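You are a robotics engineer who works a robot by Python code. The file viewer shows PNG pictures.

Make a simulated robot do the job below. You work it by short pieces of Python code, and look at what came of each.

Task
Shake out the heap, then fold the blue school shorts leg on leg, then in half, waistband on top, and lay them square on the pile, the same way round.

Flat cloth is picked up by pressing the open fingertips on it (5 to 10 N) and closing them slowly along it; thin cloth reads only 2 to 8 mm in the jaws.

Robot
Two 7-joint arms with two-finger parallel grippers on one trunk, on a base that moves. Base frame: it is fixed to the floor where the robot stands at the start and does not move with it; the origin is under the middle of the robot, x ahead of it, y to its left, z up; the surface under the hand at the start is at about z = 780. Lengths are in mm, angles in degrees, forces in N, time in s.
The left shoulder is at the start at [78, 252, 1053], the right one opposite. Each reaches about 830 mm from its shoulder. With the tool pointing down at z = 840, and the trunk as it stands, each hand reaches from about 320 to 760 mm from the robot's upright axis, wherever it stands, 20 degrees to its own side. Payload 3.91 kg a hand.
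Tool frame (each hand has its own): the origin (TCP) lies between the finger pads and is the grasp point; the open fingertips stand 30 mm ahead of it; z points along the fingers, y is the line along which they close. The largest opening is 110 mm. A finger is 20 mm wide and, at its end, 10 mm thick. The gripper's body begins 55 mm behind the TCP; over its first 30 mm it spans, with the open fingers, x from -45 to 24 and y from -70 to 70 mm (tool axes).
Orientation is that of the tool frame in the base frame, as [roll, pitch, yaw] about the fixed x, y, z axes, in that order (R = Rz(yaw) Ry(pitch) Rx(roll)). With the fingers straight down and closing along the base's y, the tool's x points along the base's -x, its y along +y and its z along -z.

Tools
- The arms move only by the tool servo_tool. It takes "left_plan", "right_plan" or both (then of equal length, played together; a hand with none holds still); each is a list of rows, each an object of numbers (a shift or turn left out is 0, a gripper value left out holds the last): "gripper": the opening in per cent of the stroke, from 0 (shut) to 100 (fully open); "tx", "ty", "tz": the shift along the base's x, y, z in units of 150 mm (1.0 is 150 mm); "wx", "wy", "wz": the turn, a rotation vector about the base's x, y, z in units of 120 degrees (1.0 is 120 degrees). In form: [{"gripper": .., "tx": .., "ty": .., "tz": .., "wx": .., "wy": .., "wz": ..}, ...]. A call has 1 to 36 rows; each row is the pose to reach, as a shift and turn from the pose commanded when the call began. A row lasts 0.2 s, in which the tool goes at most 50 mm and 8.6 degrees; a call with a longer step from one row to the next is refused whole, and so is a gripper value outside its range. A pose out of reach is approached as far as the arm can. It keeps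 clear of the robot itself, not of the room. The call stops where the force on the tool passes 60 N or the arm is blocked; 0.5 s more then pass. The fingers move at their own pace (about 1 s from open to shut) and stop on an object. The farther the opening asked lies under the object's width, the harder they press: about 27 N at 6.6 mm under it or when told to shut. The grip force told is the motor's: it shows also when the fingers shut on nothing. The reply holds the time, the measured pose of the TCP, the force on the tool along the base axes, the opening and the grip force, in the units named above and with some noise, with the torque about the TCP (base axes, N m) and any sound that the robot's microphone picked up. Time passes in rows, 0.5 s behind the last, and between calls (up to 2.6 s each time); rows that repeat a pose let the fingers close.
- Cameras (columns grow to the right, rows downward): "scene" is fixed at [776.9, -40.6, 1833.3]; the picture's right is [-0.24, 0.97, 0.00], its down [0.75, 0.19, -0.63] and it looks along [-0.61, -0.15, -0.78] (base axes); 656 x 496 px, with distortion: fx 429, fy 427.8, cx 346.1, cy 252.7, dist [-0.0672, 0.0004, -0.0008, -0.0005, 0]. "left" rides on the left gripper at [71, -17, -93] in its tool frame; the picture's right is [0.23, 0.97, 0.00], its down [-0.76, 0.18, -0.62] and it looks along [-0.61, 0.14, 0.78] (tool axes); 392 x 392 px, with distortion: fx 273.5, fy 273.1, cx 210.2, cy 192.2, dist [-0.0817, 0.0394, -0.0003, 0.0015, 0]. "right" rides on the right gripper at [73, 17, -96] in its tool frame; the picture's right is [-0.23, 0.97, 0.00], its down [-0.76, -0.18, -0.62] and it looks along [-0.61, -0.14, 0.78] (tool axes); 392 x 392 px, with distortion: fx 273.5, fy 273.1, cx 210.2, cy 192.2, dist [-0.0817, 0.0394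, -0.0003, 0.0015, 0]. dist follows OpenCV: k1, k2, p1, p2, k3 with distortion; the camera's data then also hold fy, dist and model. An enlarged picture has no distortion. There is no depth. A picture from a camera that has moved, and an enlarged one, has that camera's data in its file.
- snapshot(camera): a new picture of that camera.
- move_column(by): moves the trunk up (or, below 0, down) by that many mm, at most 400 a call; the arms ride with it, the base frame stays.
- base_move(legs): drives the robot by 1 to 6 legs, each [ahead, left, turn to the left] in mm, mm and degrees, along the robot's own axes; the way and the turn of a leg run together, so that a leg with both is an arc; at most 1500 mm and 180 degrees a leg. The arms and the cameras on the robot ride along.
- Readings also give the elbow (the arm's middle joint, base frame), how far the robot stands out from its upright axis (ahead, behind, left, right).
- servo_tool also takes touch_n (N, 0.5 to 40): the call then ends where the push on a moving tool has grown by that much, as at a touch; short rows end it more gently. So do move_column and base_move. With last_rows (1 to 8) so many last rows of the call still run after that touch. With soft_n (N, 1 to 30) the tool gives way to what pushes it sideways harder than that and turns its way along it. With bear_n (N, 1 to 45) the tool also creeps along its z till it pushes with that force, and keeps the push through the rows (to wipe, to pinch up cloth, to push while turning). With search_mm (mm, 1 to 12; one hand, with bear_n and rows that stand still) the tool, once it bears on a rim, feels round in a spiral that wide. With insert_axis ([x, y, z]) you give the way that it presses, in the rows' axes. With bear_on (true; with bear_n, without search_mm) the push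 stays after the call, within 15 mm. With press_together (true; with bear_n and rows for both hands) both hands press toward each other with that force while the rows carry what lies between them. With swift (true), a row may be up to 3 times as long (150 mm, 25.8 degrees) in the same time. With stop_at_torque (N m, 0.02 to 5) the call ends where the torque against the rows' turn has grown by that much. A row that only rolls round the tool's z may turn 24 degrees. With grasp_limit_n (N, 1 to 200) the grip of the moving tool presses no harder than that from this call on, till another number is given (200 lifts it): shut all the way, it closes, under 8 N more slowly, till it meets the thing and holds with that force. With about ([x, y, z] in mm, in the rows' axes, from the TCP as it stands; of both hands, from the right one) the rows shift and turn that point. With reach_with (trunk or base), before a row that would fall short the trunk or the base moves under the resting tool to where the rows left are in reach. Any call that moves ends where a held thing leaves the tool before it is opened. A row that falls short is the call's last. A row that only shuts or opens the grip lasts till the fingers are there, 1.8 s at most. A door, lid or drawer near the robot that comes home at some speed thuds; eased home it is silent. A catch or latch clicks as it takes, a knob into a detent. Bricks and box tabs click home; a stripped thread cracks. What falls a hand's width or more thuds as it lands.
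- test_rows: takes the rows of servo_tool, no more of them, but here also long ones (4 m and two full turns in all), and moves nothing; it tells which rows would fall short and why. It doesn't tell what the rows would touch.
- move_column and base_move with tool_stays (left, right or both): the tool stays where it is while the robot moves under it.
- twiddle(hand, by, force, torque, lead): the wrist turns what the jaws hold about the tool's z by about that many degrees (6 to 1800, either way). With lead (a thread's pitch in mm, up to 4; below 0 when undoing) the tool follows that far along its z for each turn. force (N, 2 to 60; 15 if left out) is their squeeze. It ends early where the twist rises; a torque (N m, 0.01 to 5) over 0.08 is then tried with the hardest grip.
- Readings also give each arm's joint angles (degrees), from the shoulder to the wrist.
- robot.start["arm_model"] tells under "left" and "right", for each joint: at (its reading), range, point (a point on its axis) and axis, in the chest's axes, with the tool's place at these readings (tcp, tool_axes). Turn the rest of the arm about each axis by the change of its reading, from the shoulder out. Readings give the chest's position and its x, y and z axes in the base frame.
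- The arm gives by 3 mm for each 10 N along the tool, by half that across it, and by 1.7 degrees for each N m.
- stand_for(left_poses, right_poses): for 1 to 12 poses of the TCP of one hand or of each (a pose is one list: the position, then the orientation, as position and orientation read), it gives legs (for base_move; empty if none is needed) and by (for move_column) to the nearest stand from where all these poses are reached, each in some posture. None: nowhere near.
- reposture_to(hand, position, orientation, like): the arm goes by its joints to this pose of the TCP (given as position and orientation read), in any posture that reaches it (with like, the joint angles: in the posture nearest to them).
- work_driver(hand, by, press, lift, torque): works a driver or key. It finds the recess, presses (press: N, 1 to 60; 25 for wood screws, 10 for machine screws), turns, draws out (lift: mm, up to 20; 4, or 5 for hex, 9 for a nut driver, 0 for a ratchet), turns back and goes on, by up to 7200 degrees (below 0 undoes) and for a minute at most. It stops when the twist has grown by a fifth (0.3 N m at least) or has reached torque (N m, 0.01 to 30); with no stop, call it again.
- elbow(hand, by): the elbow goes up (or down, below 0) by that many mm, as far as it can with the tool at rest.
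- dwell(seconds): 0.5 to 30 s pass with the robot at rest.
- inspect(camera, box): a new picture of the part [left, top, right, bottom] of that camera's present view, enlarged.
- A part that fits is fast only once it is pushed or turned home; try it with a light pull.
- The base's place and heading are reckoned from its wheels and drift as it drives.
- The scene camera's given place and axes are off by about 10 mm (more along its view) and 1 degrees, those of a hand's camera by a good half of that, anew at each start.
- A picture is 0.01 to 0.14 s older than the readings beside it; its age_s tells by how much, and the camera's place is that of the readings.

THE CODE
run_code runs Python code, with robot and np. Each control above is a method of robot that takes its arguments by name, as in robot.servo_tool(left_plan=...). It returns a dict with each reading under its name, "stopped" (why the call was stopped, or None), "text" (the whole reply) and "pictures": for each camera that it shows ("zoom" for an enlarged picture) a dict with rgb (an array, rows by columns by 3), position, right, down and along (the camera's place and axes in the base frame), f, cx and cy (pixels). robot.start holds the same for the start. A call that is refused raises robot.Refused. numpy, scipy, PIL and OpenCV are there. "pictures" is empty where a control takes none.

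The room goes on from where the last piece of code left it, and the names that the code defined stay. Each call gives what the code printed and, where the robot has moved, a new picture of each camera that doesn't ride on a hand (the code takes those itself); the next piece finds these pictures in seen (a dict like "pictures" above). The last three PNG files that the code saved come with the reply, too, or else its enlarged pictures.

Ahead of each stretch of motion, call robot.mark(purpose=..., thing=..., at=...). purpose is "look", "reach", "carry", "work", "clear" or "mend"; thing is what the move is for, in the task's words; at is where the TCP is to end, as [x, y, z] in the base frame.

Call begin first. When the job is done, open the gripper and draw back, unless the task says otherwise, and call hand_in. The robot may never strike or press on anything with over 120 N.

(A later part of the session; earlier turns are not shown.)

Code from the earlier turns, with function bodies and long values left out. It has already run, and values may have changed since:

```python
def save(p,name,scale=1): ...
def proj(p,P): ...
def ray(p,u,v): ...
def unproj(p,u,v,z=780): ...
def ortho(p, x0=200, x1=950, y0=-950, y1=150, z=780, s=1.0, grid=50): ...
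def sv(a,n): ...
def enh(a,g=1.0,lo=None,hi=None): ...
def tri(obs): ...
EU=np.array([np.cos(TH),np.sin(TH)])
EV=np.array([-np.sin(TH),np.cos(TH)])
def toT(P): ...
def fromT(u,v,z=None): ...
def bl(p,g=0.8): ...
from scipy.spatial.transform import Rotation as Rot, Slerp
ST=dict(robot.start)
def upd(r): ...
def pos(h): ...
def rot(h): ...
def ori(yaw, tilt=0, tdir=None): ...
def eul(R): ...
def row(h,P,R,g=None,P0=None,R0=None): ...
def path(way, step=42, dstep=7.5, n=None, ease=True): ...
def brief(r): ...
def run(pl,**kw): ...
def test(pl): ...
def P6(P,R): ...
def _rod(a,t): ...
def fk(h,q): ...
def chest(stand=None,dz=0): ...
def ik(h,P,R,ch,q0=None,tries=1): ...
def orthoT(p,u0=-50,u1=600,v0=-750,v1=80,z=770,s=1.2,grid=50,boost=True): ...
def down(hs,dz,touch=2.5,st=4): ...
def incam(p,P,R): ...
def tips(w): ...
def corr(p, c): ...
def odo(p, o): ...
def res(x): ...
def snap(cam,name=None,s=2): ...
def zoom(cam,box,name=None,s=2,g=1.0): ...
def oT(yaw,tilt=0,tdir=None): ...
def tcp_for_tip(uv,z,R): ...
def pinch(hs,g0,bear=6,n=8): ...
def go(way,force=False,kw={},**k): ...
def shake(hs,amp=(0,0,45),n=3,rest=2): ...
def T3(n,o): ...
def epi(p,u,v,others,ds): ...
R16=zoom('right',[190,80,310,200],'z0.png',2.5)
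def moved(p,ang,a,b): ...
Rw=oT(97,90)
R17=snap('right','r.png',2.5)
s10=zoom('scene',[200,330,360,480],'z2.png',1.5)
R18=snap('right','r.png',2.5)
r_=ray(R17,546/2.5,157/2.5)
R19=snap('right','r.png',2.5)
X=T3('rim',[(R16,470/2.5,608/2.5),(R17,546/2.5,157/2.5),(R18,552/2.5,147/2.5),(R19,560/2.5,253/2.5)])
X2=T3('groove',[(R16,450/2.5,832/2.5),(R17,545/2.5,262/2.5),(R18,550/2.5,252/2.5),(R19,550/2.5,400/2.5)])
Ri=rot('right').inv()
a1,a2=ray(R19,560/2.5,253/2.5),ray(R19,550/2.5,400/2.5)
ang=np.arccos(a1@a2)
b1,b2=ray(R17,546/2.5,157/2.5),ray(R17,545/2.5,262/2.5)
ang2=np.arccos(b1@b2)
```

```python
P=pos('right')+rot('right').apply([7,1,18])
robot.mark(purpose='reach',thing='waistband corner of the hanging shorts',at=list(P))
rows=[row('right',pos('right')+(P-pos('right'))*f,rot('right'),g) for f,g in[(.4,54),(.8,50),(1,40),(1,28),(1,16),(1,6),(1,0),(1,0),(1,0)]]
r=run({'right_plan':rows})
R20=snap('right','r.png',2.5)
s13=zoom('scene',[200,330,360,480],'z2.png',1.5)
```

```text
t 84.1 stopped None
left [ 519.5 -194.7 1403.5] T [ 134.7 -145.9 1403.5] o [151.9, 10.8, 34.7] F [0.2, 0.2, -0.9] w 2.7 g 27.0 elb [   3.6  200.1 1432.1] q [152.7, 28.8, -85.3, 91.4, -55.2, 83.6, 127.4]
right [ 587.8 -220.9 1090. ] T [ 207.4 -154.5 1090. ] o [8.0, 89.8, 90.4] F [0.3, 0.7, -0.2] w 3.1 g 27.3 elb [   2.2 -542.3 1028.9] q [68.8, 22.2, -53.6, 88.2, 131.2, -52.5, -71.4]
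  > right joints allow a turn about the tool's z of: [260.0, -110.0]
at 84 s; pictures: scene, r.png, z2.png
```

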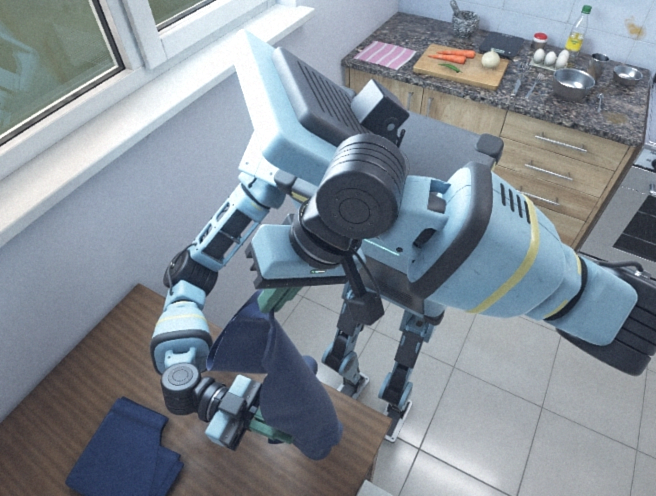

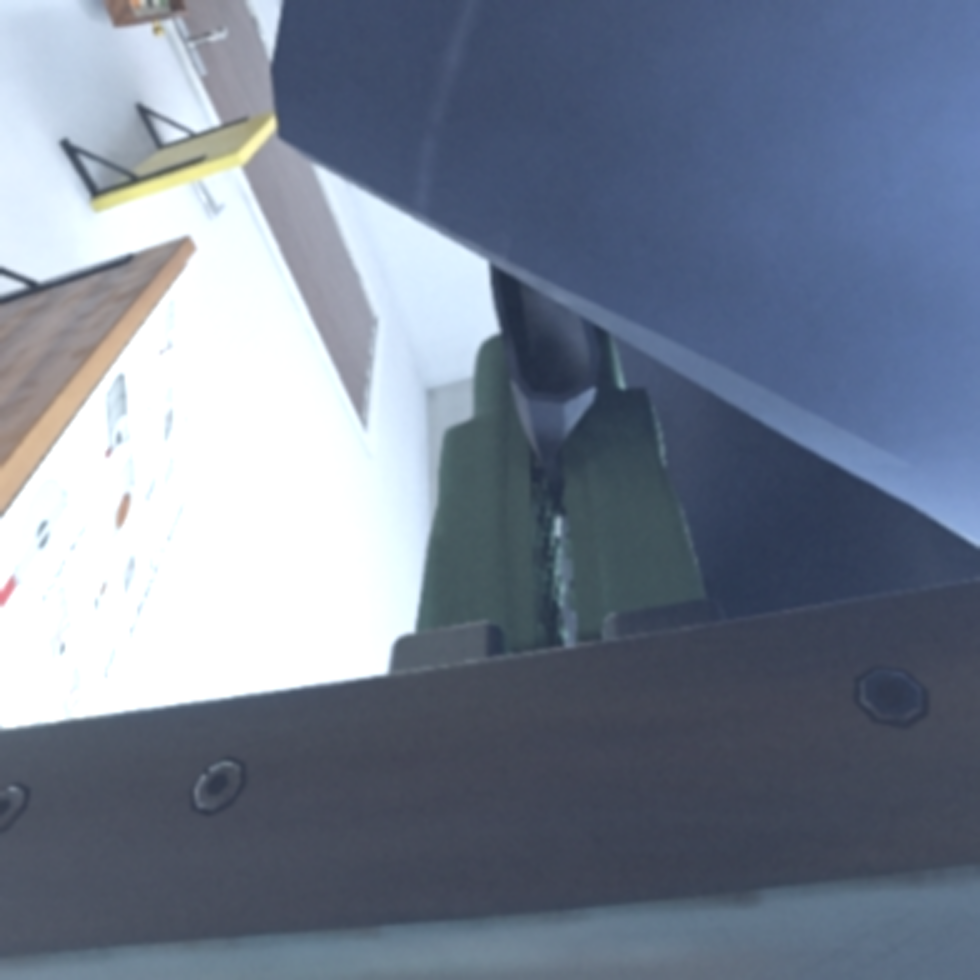

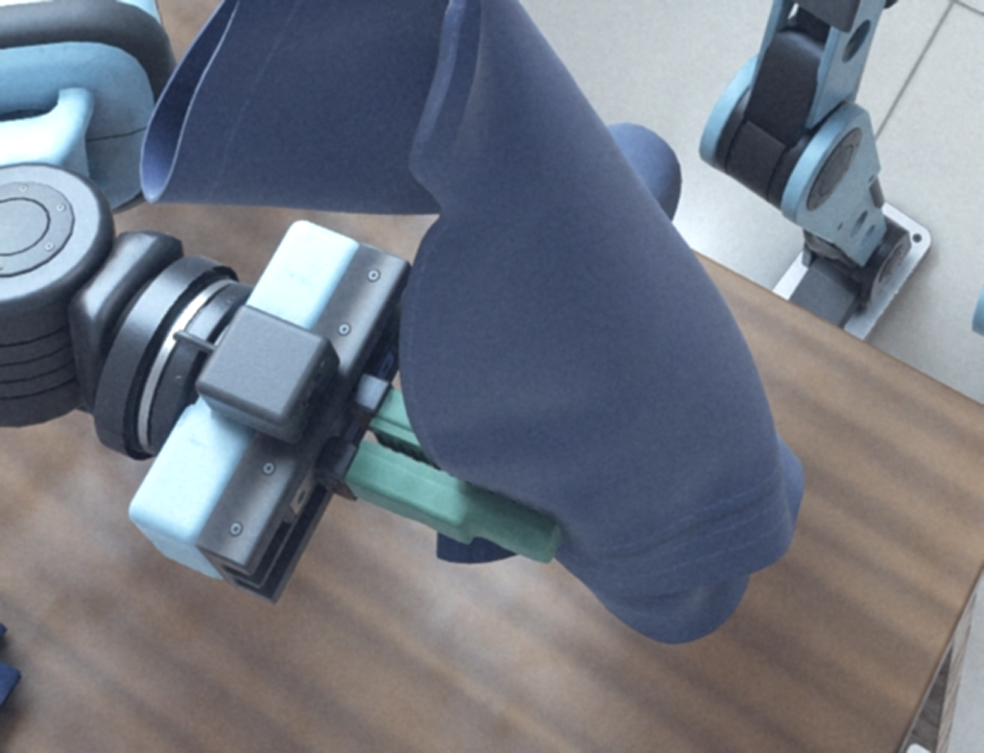

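```python
DL,DR=22,15
def gp(h): return pos(h)+(DL if h=='left' else DR)*rot(h).apply([0,0,1])
def W(h,u,v,z,R,g=0): return (fromT(u,v,z)-(DL if h=='left' else DR)*R.apply([0,0,1]),R,g)
print(toT(gp('left')),toT(gp('right')),np.linalg.norm(gp('left')-gp('right')))
wl=[W('left',140,-125,1385,oT(198,28,-60)),W('left',140,-100,1375,oT(162,25,-60)),W('left',140,-78,1360,oT(126,22,-60)),W('left',140,-55,1335,oT(90,20,-60))]
wr=[W('right',195,-215,1115,oT(96,74)),W('right',180,-275,1160,oT(94,56)),W('right',160,-325,1220,oT(92,38)),W('right',140,-358,1285,oT(90,20))]
print(ik('right',wr[-1][0],wr[-1][1],chest()))
robot.mark(purpose='work',thing='heap: spread and shake out the shorts',at=list(wr[-1][0]))
r=go({'left':wl,'right':wr},dstep=7.5)
print(toT(gp('left')),toT(gp('right')),np.linalg.norm(gp('left')-gp('right')))
R21=snap('right','r.png',2);L21=snap('left','l.png',2)
s14=zoom('scene',[130,270,400,496],'z2.png',1.5)
```

```text
[ 140.2 -155.5 1384.4] [ 205.6 -139.6 1090.1] 301.9974647372494
(np.float64(0.0024508730087067342), array([ 122.,   40.,  -63.,   97.,  118., -106.,  -24.]), array([  -3.1, -632.7, 1296. ]))
t 88.8 stopped None
left [ 544.8 -100.8 1355.5] T [ 136.   -48.7 1355.5] o [-169.9, -17.2, -105.5] F [0.0, -0.4, 0.0] w 2.7 g 27.3 elb [  30.2  250.  1357.9] q [136.5, 38.5, -68.9, 99.3, -62.7, 102.9, -13.5]
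right [ 471.  -405.9 1298.8] T [ 139.9 -362.6 1298.8] o [179.7, 20.0, -104.2] F [0.7, 0.5, -1.0] w 3.1 g 26.9 elb [  -7.7 -634.6 1303.1] q [124.1, 40.6, -65.5, 96.4, 119.7, -105.0, -25.2]
  > left joints allow a turn about the tool's z of: [160.0, -200.0]
  > right joints allow a turn about the tool's z of: [220.0, -150.0]
[ 139.8  -55.2 1334.8] [ 139.8 -357.5 1284.7] 306.38569051506624
at 90 s; pictures: scene, r.png, l.png, z2.png
```

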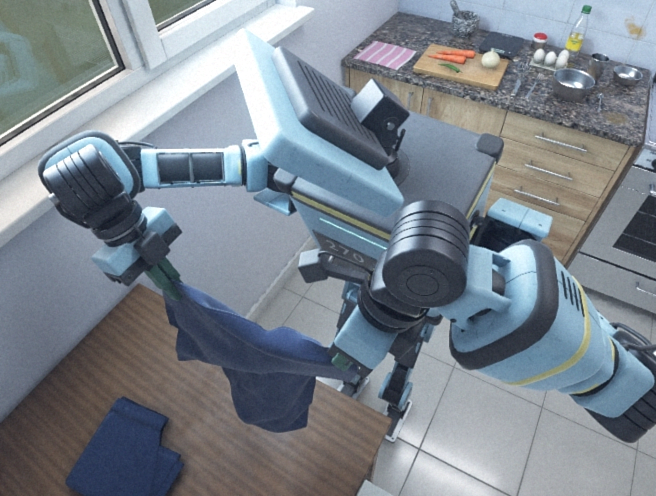

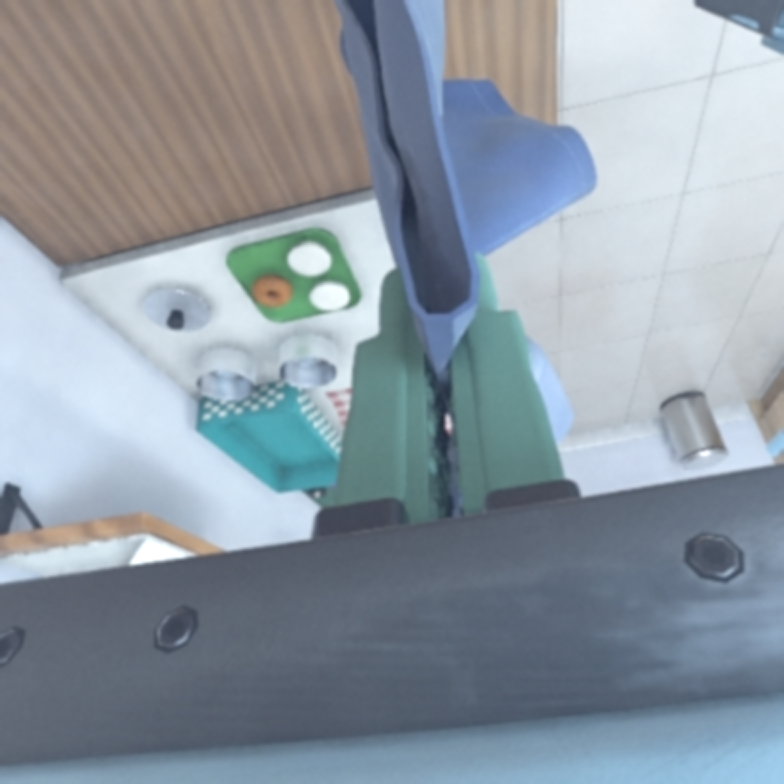

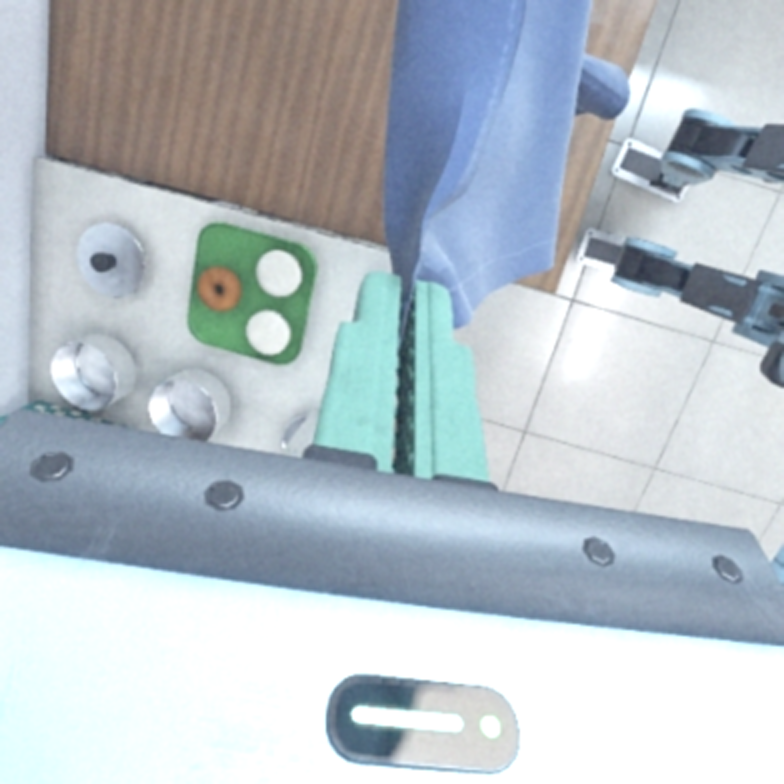

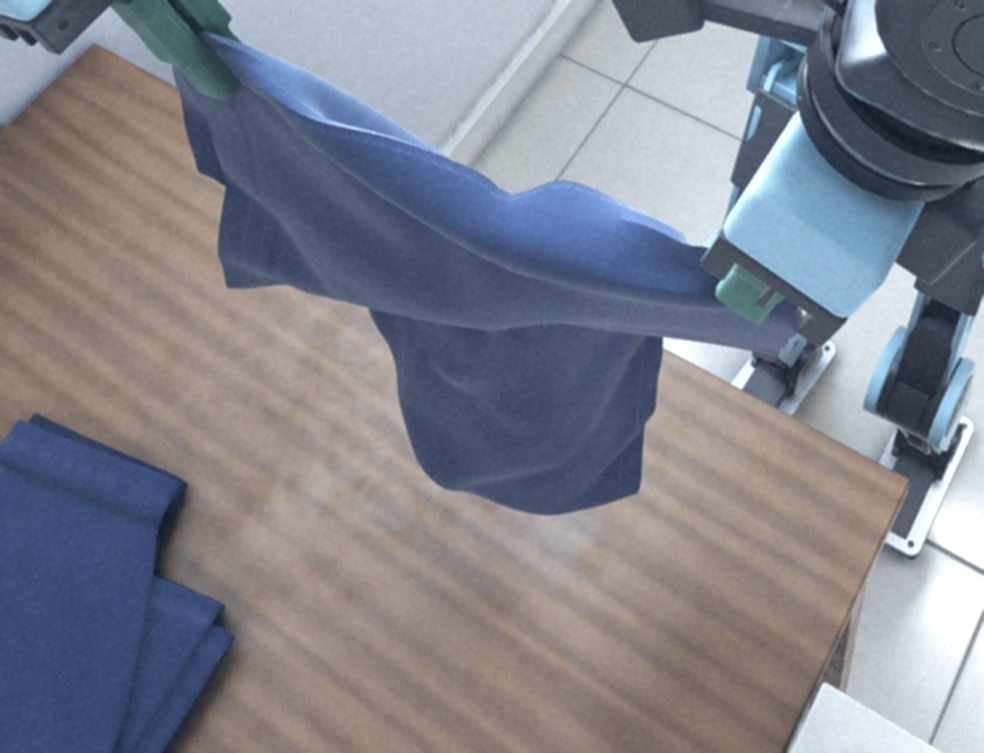

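```python
r=go({'left':[W('left',130,-68,1315,oT(90,8,-90))],'right':[W('right',130,-386,1300,oT(90,8))]},step=14,dstep=5)
print(np.linalg.norm(gp('left')-gp('right')))
r=shake(['left','right'],np.r_[20*EU,32],2,rest=3)
R22=snap('right','r.png',2);L22=snap('left','l.png',2)
s15=zoom('scene',[110,260,400,496],'z2.png',1.5)
```

```text
t 91.6 stopped None
left [ 534.5 -115.2 1337.4] T [ 129.6  -65.2 1337.4] o [-179.7, -8.1, -104.5] F [-0.3, -1.2, -0.5] w 2.7 g 26.7 elb [  30.7  219.3 1387.1] q [142.4, 32.6, -80.9, 93.7, -54.2, 105.9, -15.1]
right [ 454.2 -427.8 1315.7] T [ 129.  -388.  1315.7] o [-179.8, 8.0, -104.2] F [1.1, 1.9, -0.7] w 3.1 g 27.2 elb [ -26.2 -630.9 1348.2] q [135.7, 40.5, -76.7, 94.9, 121.1, -110.9, -28.1]
  > left joints allow a turn about the tool's z of: [160.0, -200.0]
  > right joints allow a turn about the tool's z of: [220.0, -140.0]
317.9046439984926
t 93.5 stopped None
left [ 536.1 -114.6 1336.7] T [ 131.   -64.2 1336.7] o [-179.8, -8.1, -104.5] F [-0.1, -1.8, -0.7] w 2.7 g 27.0 elb [  22.   221.2 1396.9] q [145.5, 33.1, -85.3, 93.7, -52.2, 103.6, -17.0]
right [ 456.4 -428.4 1314.9] T [ 131.3 -388.  1314.9] o [-179.9, 8.0, -104.2] F [0.8, 2.0, -1.0] w 3.1 g 27.0 elb [ -46.1 -633.1 1373.8] q [144.1, 41.3, -88.7, 94.8, 125.7, -105.1, -32.2]
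  > left joints allow a turn about the tool's z of: [160.0, -200.0]
  > right joints allow a turn about the tool's z of: [220.0, -140.0]
at 95 s; pictures: scene, r.png, l.png, z2.png
```

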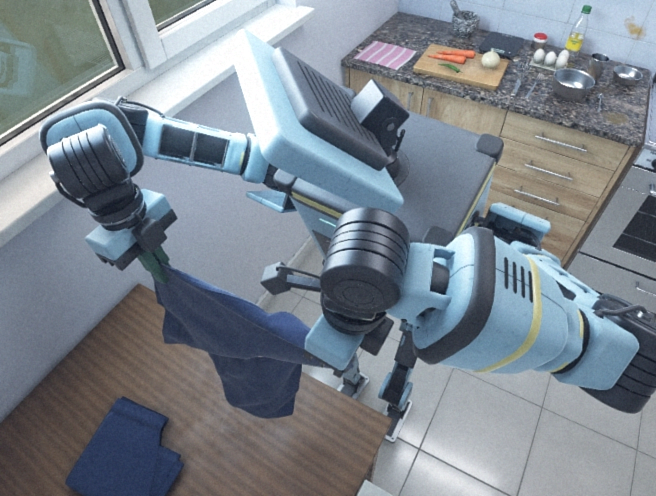

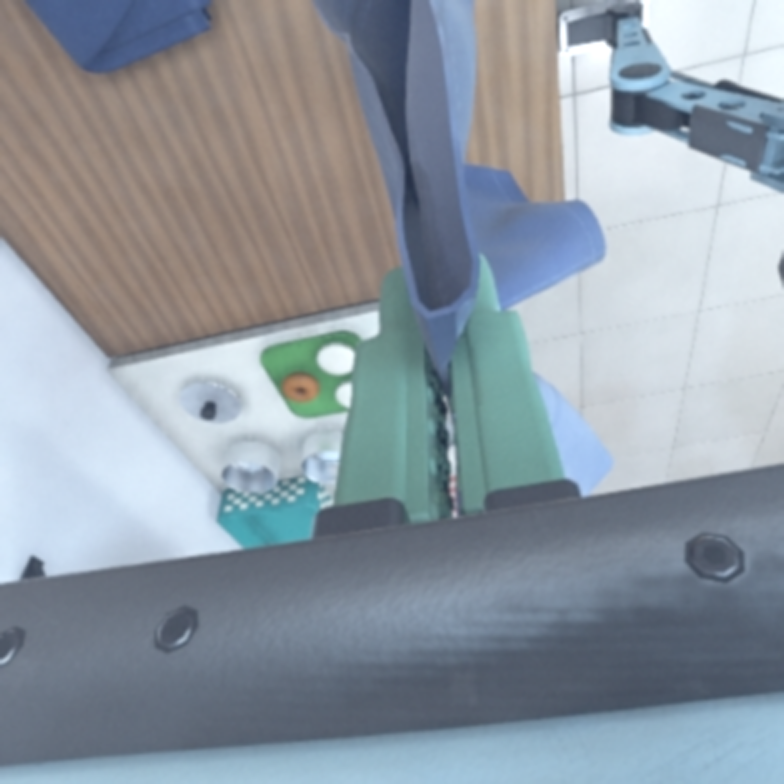

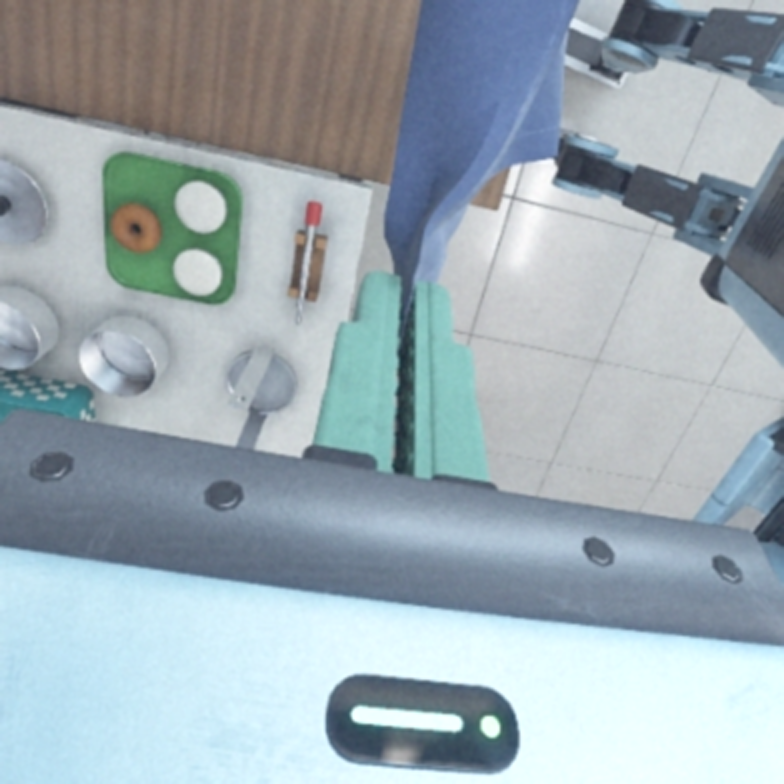

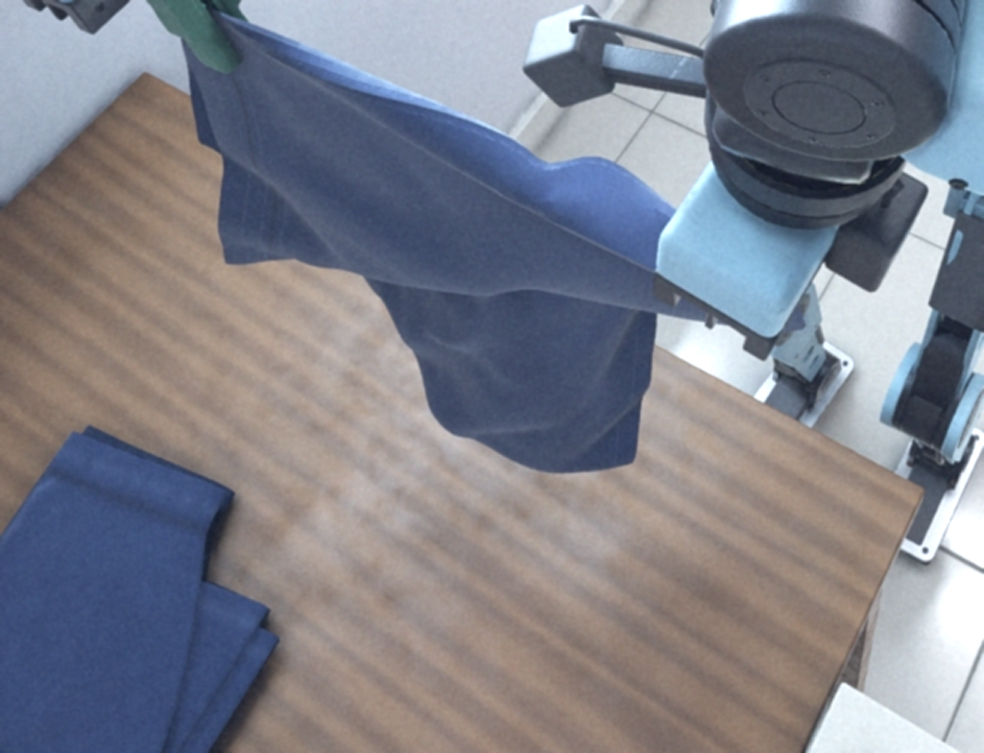

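```python
def chs(du=0,dv=0,dh=0,dz=0):
    c,A=chest();b=np.r_[ST['robot x, y, heading'][:2],0];Rz=Rot.from_euler('z',dh,degrees=True).as_matrix()
    return b+Rz@(c-b)+np.r_[du*EU+dv*EV,dz],Rz@A
wl=[W('left',20,-85,1295,oT(90,15,180)),W('left',-55,-95,1225,oT(90,27,180)),W('left',-50,-100,1050,oT(90,35,180))]
wr=[W('right',20,-398,1285,oT(90,15,180)),W('right',-55,-407,1215,oT(90,27,180)),W('right',-50,-412,1040,oT(90,35,180))]
for a_,b_ in zip(wl,wr): print(ik('left',a_[0],a_[1],chest()),ik('right',b_[0],b_[1],chest()))
pl=path({'left':wl,'right':wr},step=32);print(len(pl['left_plan']));_=test(pl)
for du in(60,90):
  print('du',du)
  for h,w in [('left',W('left',447,-100,800,oT(75,15,0))),('left',W('left',447,-100,800,oT(75,30,0))),('right',W('right',345,-395,820,oT(75,0,0))),('left',W('left',40,-86,800,oT(100,25,0))),('right',W('right',130,-392,800,oT(100,25,0)))]:
    print(h,ik(h,w[0],w[1],chs(du)))
```

```text
(np.float64(0.000688425022859798), array([148.,  30., -86., 104., -34., 104.,  -3.]), array([  20.6,  205.7, 1411.2])) (np.float64(0.0007087604412180167), array([ 149.,   46.,  -91.,  109.,  142., -112.,  -20.]), array([ -70.3, -651.1, 1379.6]))
(np.float64(0.0012310458910338555), array([143.,  31., -88., 120., -27.,  90.,   4.]), array([  36.2,  212.3, 1385.9])) (np.float64(0.001197436436563689), array([ 145.,   54.,  -95.,  127.,  149., -105.,  -14.]), array([ -87.1, -684.1, 1344.5]))
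(np.float64(0.0016897857841482293), array([ 120.,   30., -101.,  127.,  -48.,   77.,    1.]), array([  86.9,  204.3, 1273.4])) (np.float64(0.0014299837172037195), array([ 122.,   55., -108.,  132.,  126.,  -92.,  -20.]), array([ -54.5, -690.8, 1259.2]))
14
left hand would fall short: row 6, 7 (row 6: the arm would meet the robot's body; short by 7.0 mm and 1.0 degrees; another posture of the arm reaches the last pose; with reach_with the robot looks for a place from which the rows are in reach)
du 60
left (np.float64(0.0054510042228462854), array([  96.,    6., -115.,   45.,  -92.,   53.,  -56.]), array([ 167.4,   66.4, 1135.6]))
left (np.float64(0.0037782126225678106), array([  98.,   12., -119.,   63., -120.,   46.,  -27.]), array([ 168.6,  100.7, 1142.6]))
right (np.float64(0.0018029684686959812), array([  99.,   24., -112.,   67.,   93.,  -64.,  -35.]), array([ 114.6, -551.7, 1157.8]))
left (np.float64(0.007174144557212656), array([  82.,   21., -124.,  136., -157.,   98.,   50.]), array([ 128.1,  157.7, 1057.6]))
right (np.float64(0.00719591992307039), array([  86.,   49., -116.,  130.,   23.,  -70.,   -3.]), array([  11.4, -671.2, 1113.5]))
du 90
left (np.float64(0.0029080662426051924), array([  98.,   11., -116.,   58.,  -98.,   53.,  -45.]), array([ 199.8,   95.1, 1147.1]))
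left (np.float64(0.004178520119946708), array([  98.,   15., -118.,   73., -126.,   50.,  -20.]), array([ 197. ,  120.9, 1144.1]))
right (np.float64(0.0020113424091150966), array([ 100.,   28., -112.,   77.,   89.,  -64.,  -28.]), array([ 134.6, -574.5, 1162.2]))
left (np.float64(0.007373134510424935), array([  79.,   17., -126.,  138., -159.,  103.,   55.]), array([ 154.4,  139.8, 1043.7]))
right (np.float64(0.007575015013951435), array([  84.,   50., -119.,  134.,   18.,  -73.,    1.]), array([  33.8, -675.1, 1108.4]))
at 98 s; pictures: scene
```

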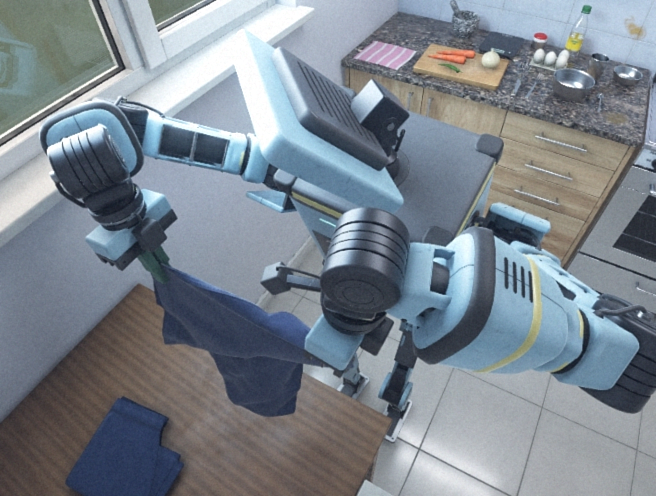

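```python
T3('low hem corner',[(s15,633/1.5,461/1.5),(R22,510/2,170/2)])
wl=[W('left',45,-58,1280,oT(90,24,180)),W('left',-42,-58,1222,oT(90,42,180)),W('left',-45,-70,1050,oT(90,40,180))]
wr=[W('right',45,-371,1270,oT(90,24,180)),W('right',-42,-371,1212,oT(90,42,180)),W('right',-45,-383,1040,oT(90,40,180))]
print([ik('right',b_[0],b_[1],chest())[2] for b_ in wr])
pl=path({'left':wl,'right':wr},step=30);print(len(pl['left_plan']));_=test(pl)
```

```text
low hem corner [  85.4 -201.7  848.9] [22.1 22.1]
[array([ -36.8, -620.1, 1379.9]), array([ -39.2, -648.1, 1343.4]), array([ -22.9, -665. , 1258.1])]
14
every row is in reach
at 99 s; pictures: scene
```

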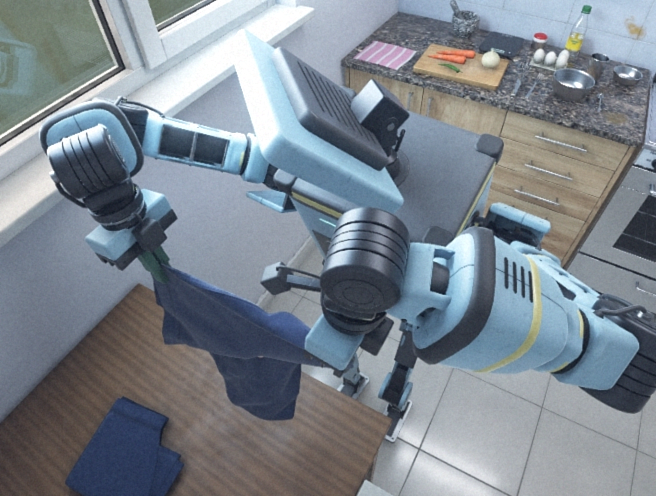

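```python
wl=[W('left',40,-52,1292,oT(90,28,180)),W('left',-42,-50,1250,oT(90,50,180)),W('left',-48,-60,1160,oT(90,46,180)),W('left',-40,-72,1050,oT(90,40,180))]
wr=[W('right',40,-365,1285,oT(90,28,180)),W('right',-42,-363,1243,oT(90,50,180)),W('right',-48,-373,1153,oT(90,46,180)),W('right',-40,-385,1042,oT(90,40,180))]
robot.mark(purpose='work',thing='blue school shorts: lay them out flat',at=list(wl[-1][0]))
r=go({'left':wl,'right':wr},step=26)
R23=snap('right','r.png',2)
s16=zoom('scene',[170,230,430,460],'z2.png',1.5)
```

```text
t 102.6 stopped None
left [ 381.   -83.1 1066.8] T [ -27.1  -72.  1066.8] o [140.0, -0.1, -104.4] F [0.2, -0.6, -0.5] w 2.7 g 27.0 elb [  75.2  230.8 1267.9] q [120.3, 35.4, -103.4, 125.3, -44.5, 80.6, -5.7]
right [ 298.6 -385.2 1053.8] T [ -32.3 -385.1 1053.8] o [140.1, -0.2, -104.6] F [0.9, 1.4, -0.9] w 3.1 g 26.8 elb [ -24.2 -665.6 1259. ] q [121.1, 48.0, -107.7, 126.8, 130.6, -91.4, -19.6]
  > left joints allow a turn about the tool's z of: [190.0, -220.0]
  > right joints allow a turn about the tool's z of: [210.0, -170.0]
at 103 s; pictures: scene, r.png, z2.png
```

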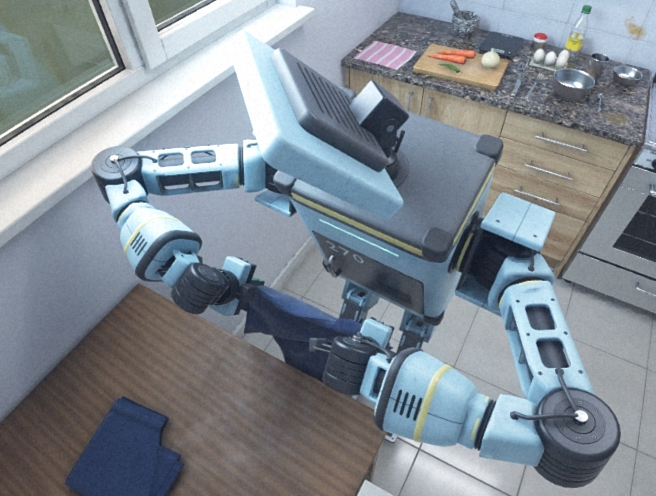

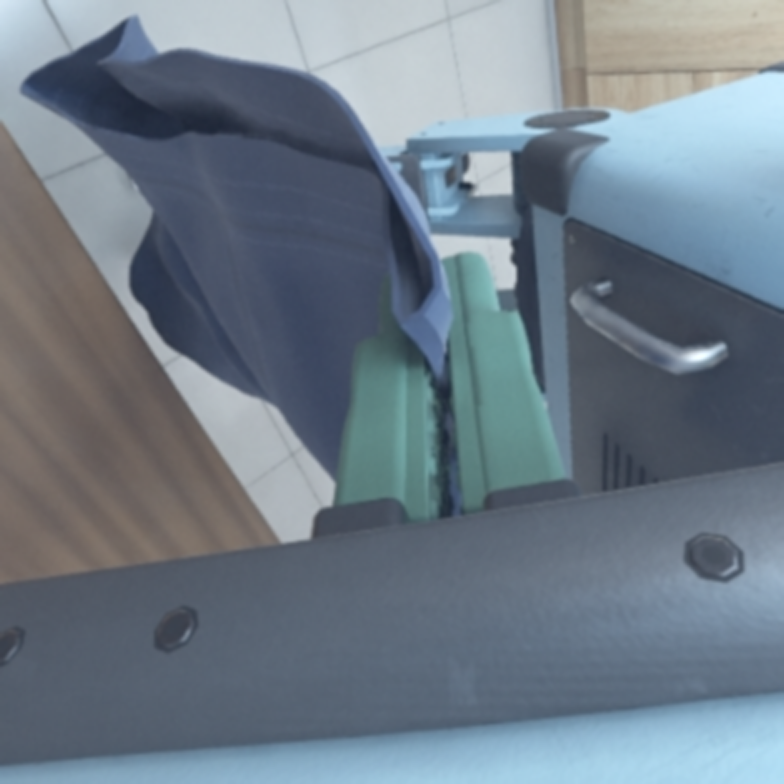

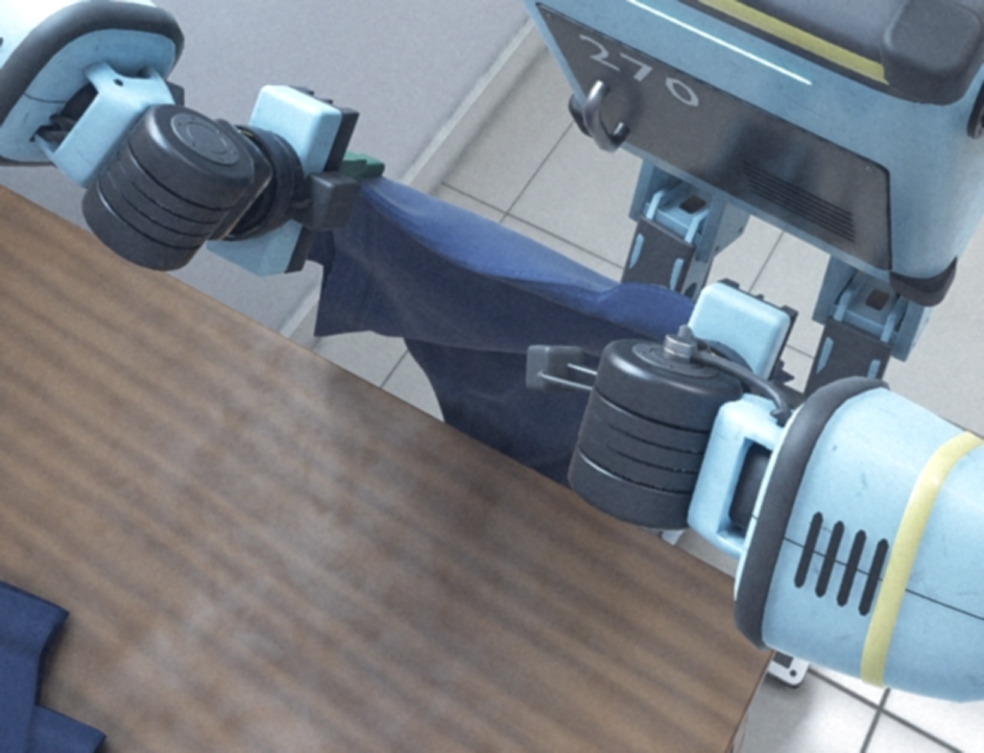

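```python
wl=[W('left',15,-74,930,oT(90,36,180)),W('left',125,-76,858,oT(87,28,180)),W('left',300,-80,835,oT(80,8,180))]
wr=[W('right',8,-387,925,oT(90,36,180)),W('right',100,-388,853,oT(87,28,180)),W('right',235,-386,835,oT(80,12,180))]
robot.mark(purpose='work',thing='blue school shorts: lay them out flat',at=list(wl[-1][0]))
r=go({'left':wl,'right':wr},step=24)
R24=snap('right','r.png',2);L24=snap('left','l.png',2)
s17=zoom('scene',[170,290,430,496],'z2.png',1.5)
```

```text
t 108.5 stopped None
left [ 698.2 -172.7  857.7] T [302.5 -80.5 857.7] o [171.9, -1.0, -114.1] F [-0.6, -0.8, -0.5] w 2.7 g 27.0 elb [ 110.8  103.6 1161. ] q [100.4, 12.4, -111.2, 55.4, -76.8, 73.3, -55.5]
right [ 560.9 -453.   850. ] T [ 238.6 -386.   850. ] o [168.1, -2.4, -113.7] F [0.3, 1.2, -0.3] w 3.1 g 27.1 elb [  55.1 -552.5 1168.1] q [101.6, 23.9, -113.1, 70.2, 101.9, -73.4, -40.3]
  > left joints allow a turn about the tool's z of: [110.0, -230.0]
  > right joints allow a turn about the tool's z of: [220.0, -130.0]
at 110 s; pictures: scene, r.png, l.png, z2.png
```

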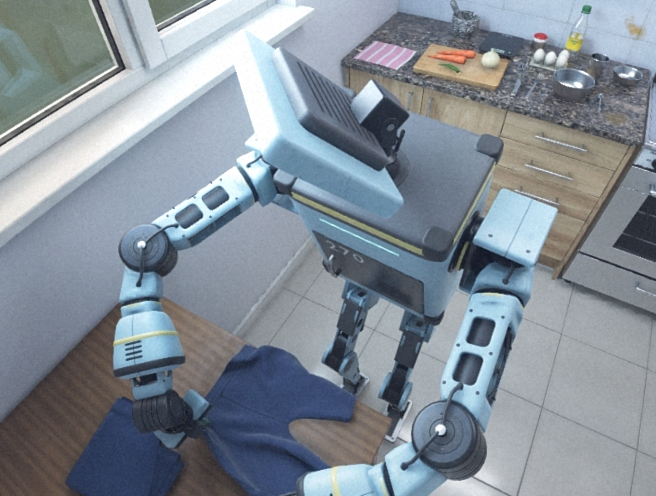

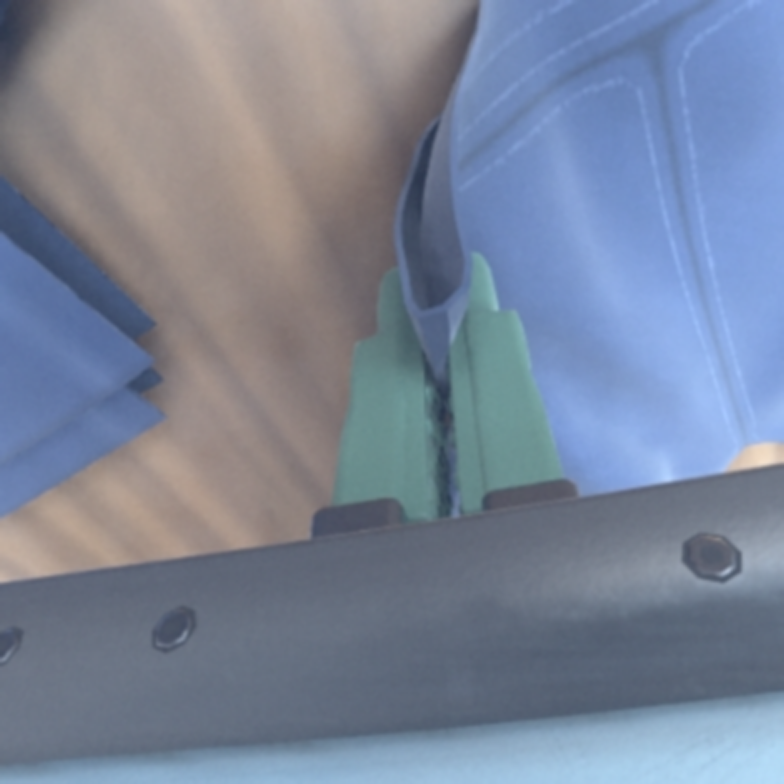

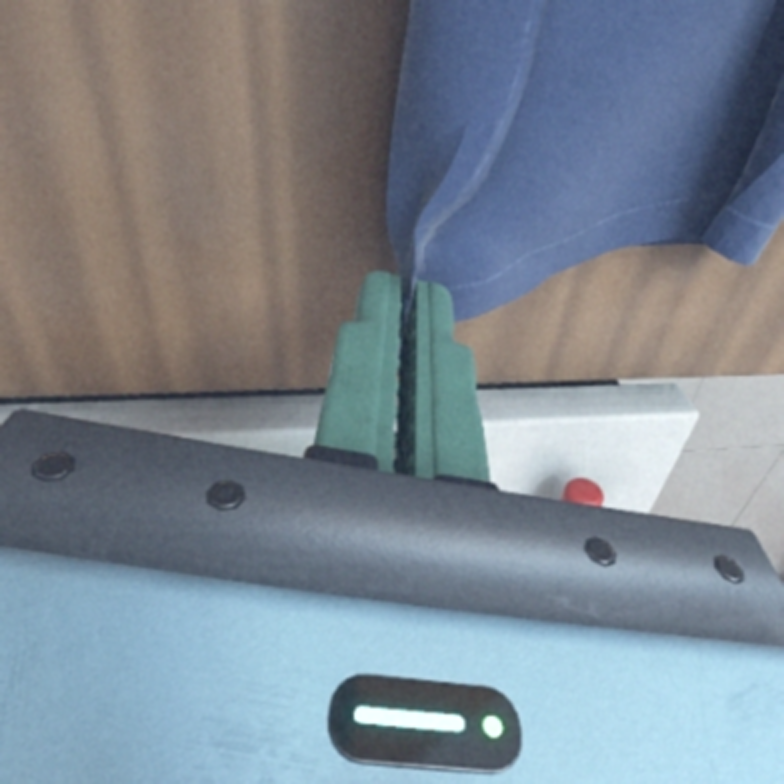

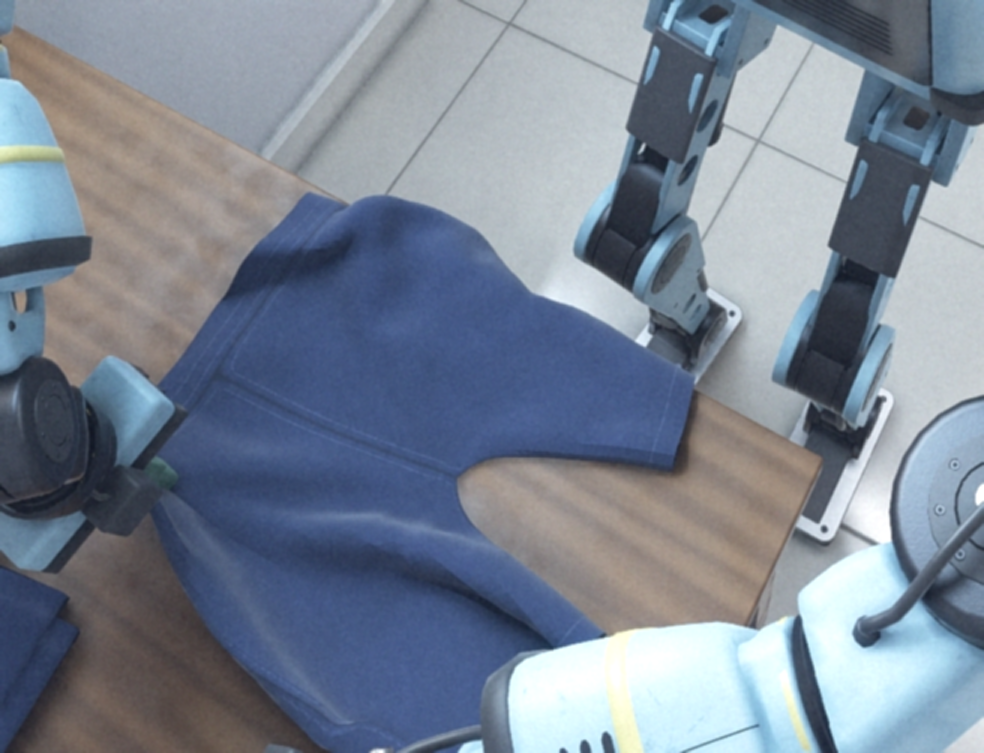

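```python
sv(orthoT(s17,-100,450,-560,40,z=783,s=1.7),'z1.png')
print(toT(unproj(R24,165/2,416/2,790)),toT(unproj(R24,152/2,361/2,795)),'pile hem corners')
print('crotch',toT(unproj(R24,745/2,445/2,783)),'junction',toT(unproj(R24,655/2,42/2,790)))
print('left edge',toT(unproj(L24,20/2,397/2,778)),toT(unproj(L24,780/2,374/2,778)),'inner hem',toT(unproj(L24,750/2,265/2,790)))
```

```text
[ 325.9 -376.2  790. ] [ 314.  -396.1  795. ] pile hem corners
crotch [ 130.2 -225.5  783. ] junction [ 149.6 -409.3  790. ]
left edge [446.1 -10.5 778. ] [ 93.2  -6.4 778. ] inner hem [154.4 -74.2 790. ]
at 110 s; pictures: z1.png
```

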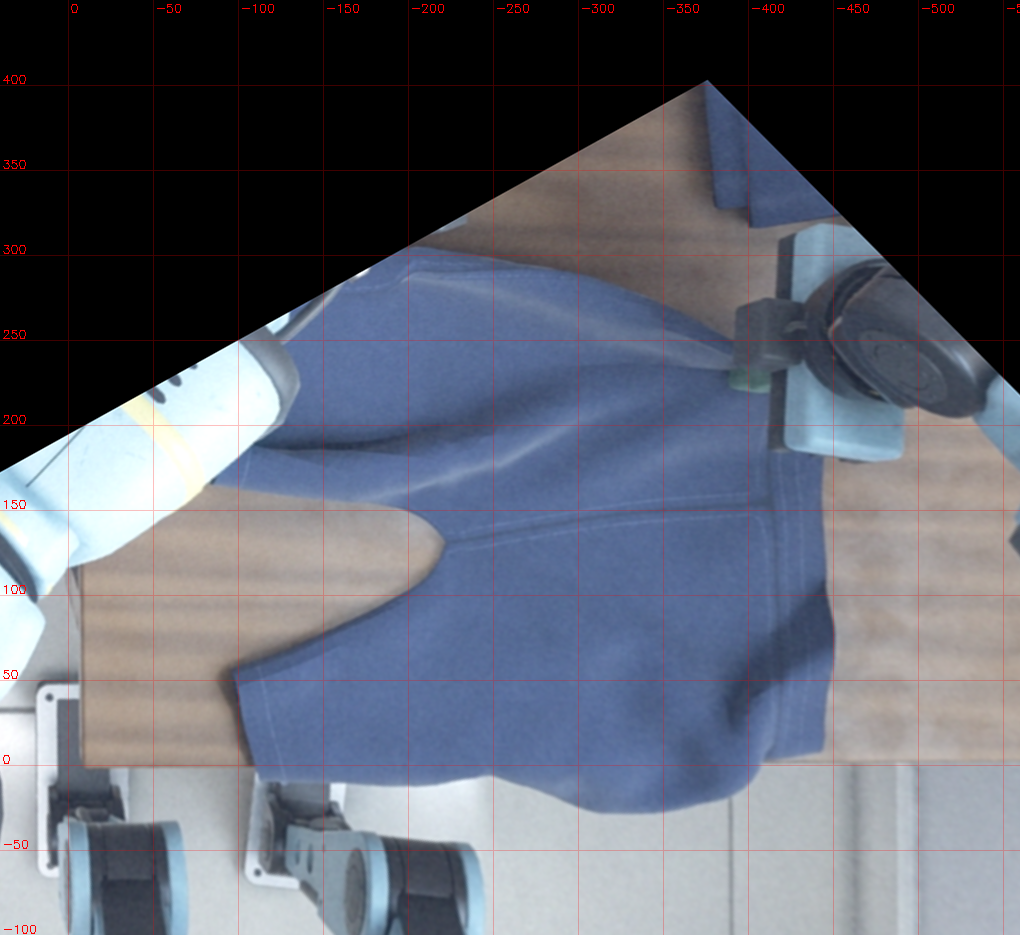

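```python
robot.mark(purpose='work',thing='blue school shorts: lay them out flat',at=list(fromT(452,-75,825)))
r=upd(robot.base_move(legs=[[69,14,0]]));brief(r);print(toT(r['robot x, y, heading'][:2]),r['robot x, y, heading'])
print(toT(gp('left')),toT(gp('right')))
wl=[W('left',452,-72,806,oT(70,16,0))];wr=[W('right',322,-352,815,oT(72,5,180))]
r=go({'left':wl,'right':wr},step=15,dstep=4)
R25=snap('right','r.png',2);L25=snap('left','l.png',2)
s18=zoom('scene',[170,310,430,496])
sv(orthoT(s18,-60,480,-560,40,z=783,s=1.7),'z1.png')
```

```text
t 112.8 stopped stopped in leg 1: the robot was blocked (the scanner: something stands in the base's way); the commanded pose is now the measured one
left [ 721.  -175.1  857.8] T [325.1 -77.2 857.8] o [172.0, -1.0, -114.1] F [-0.5, -0.2, -0.4] w 2.7 g 26.8 elb [ 133.7  107.4 1161. ] q [100.5, 12.5, -111.3, 55.5, -76.8, 73.3, -55.4]
right [ 583.6 -455.4  849.5] T [ 261.2 -382.7  849.5] o [168.1, -2.4, -113.7] F [0.5, 0.8, 0.0] w 3.1 g 26.6 elb [  78.  -548.8 1167.9] q [101.6, 23.9, -113.2, 70.2, 101.9, -73.4, -40.3]
  > stops so far: 1
  > stopped in leg 1: the robot was blocked (the scanner: something stands in the base's way); the commanded pose is now the measured one
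[-250.5 -164.4] [141.7, -117.4, -17.7]
[322.1 -77.  836. ] [ 258.1 -382.8  834.8]
t 115.5 stopped None
left [ 839.1 -199.5  827.9] T [445.6 -71.7 827.9] o [-165.2, 5.4, -123.7] F [-0.6, -0.4, -0.4] w 2.7 g 27.1 elb [ 115.7   15.  1110.9] q [91.4, -3.5, -109.2, 15.6, -84.3, 55.4, -83.5]
right [ 651.4 -440.8  830.3] T [ 323.3 -351.8  830.3] o [175.5, -1.6, -122.2] F [0.9, 0.8, -0.2] w 3.1 g 27.3 elb [  91.9 -489.5 1143. ] q [97.2, 13.4, -110.6, 51.8, 99.2, -69.7, -37.9]
  > left joints allow a turn about the tool's z of: [90.0, -260.0]
  > right joints allow a turn about the tool's z of: [210.0, -130.0]
  > stops so far: 1
at 116 s; pictures: scene, r.png, l.png, z1.png
```

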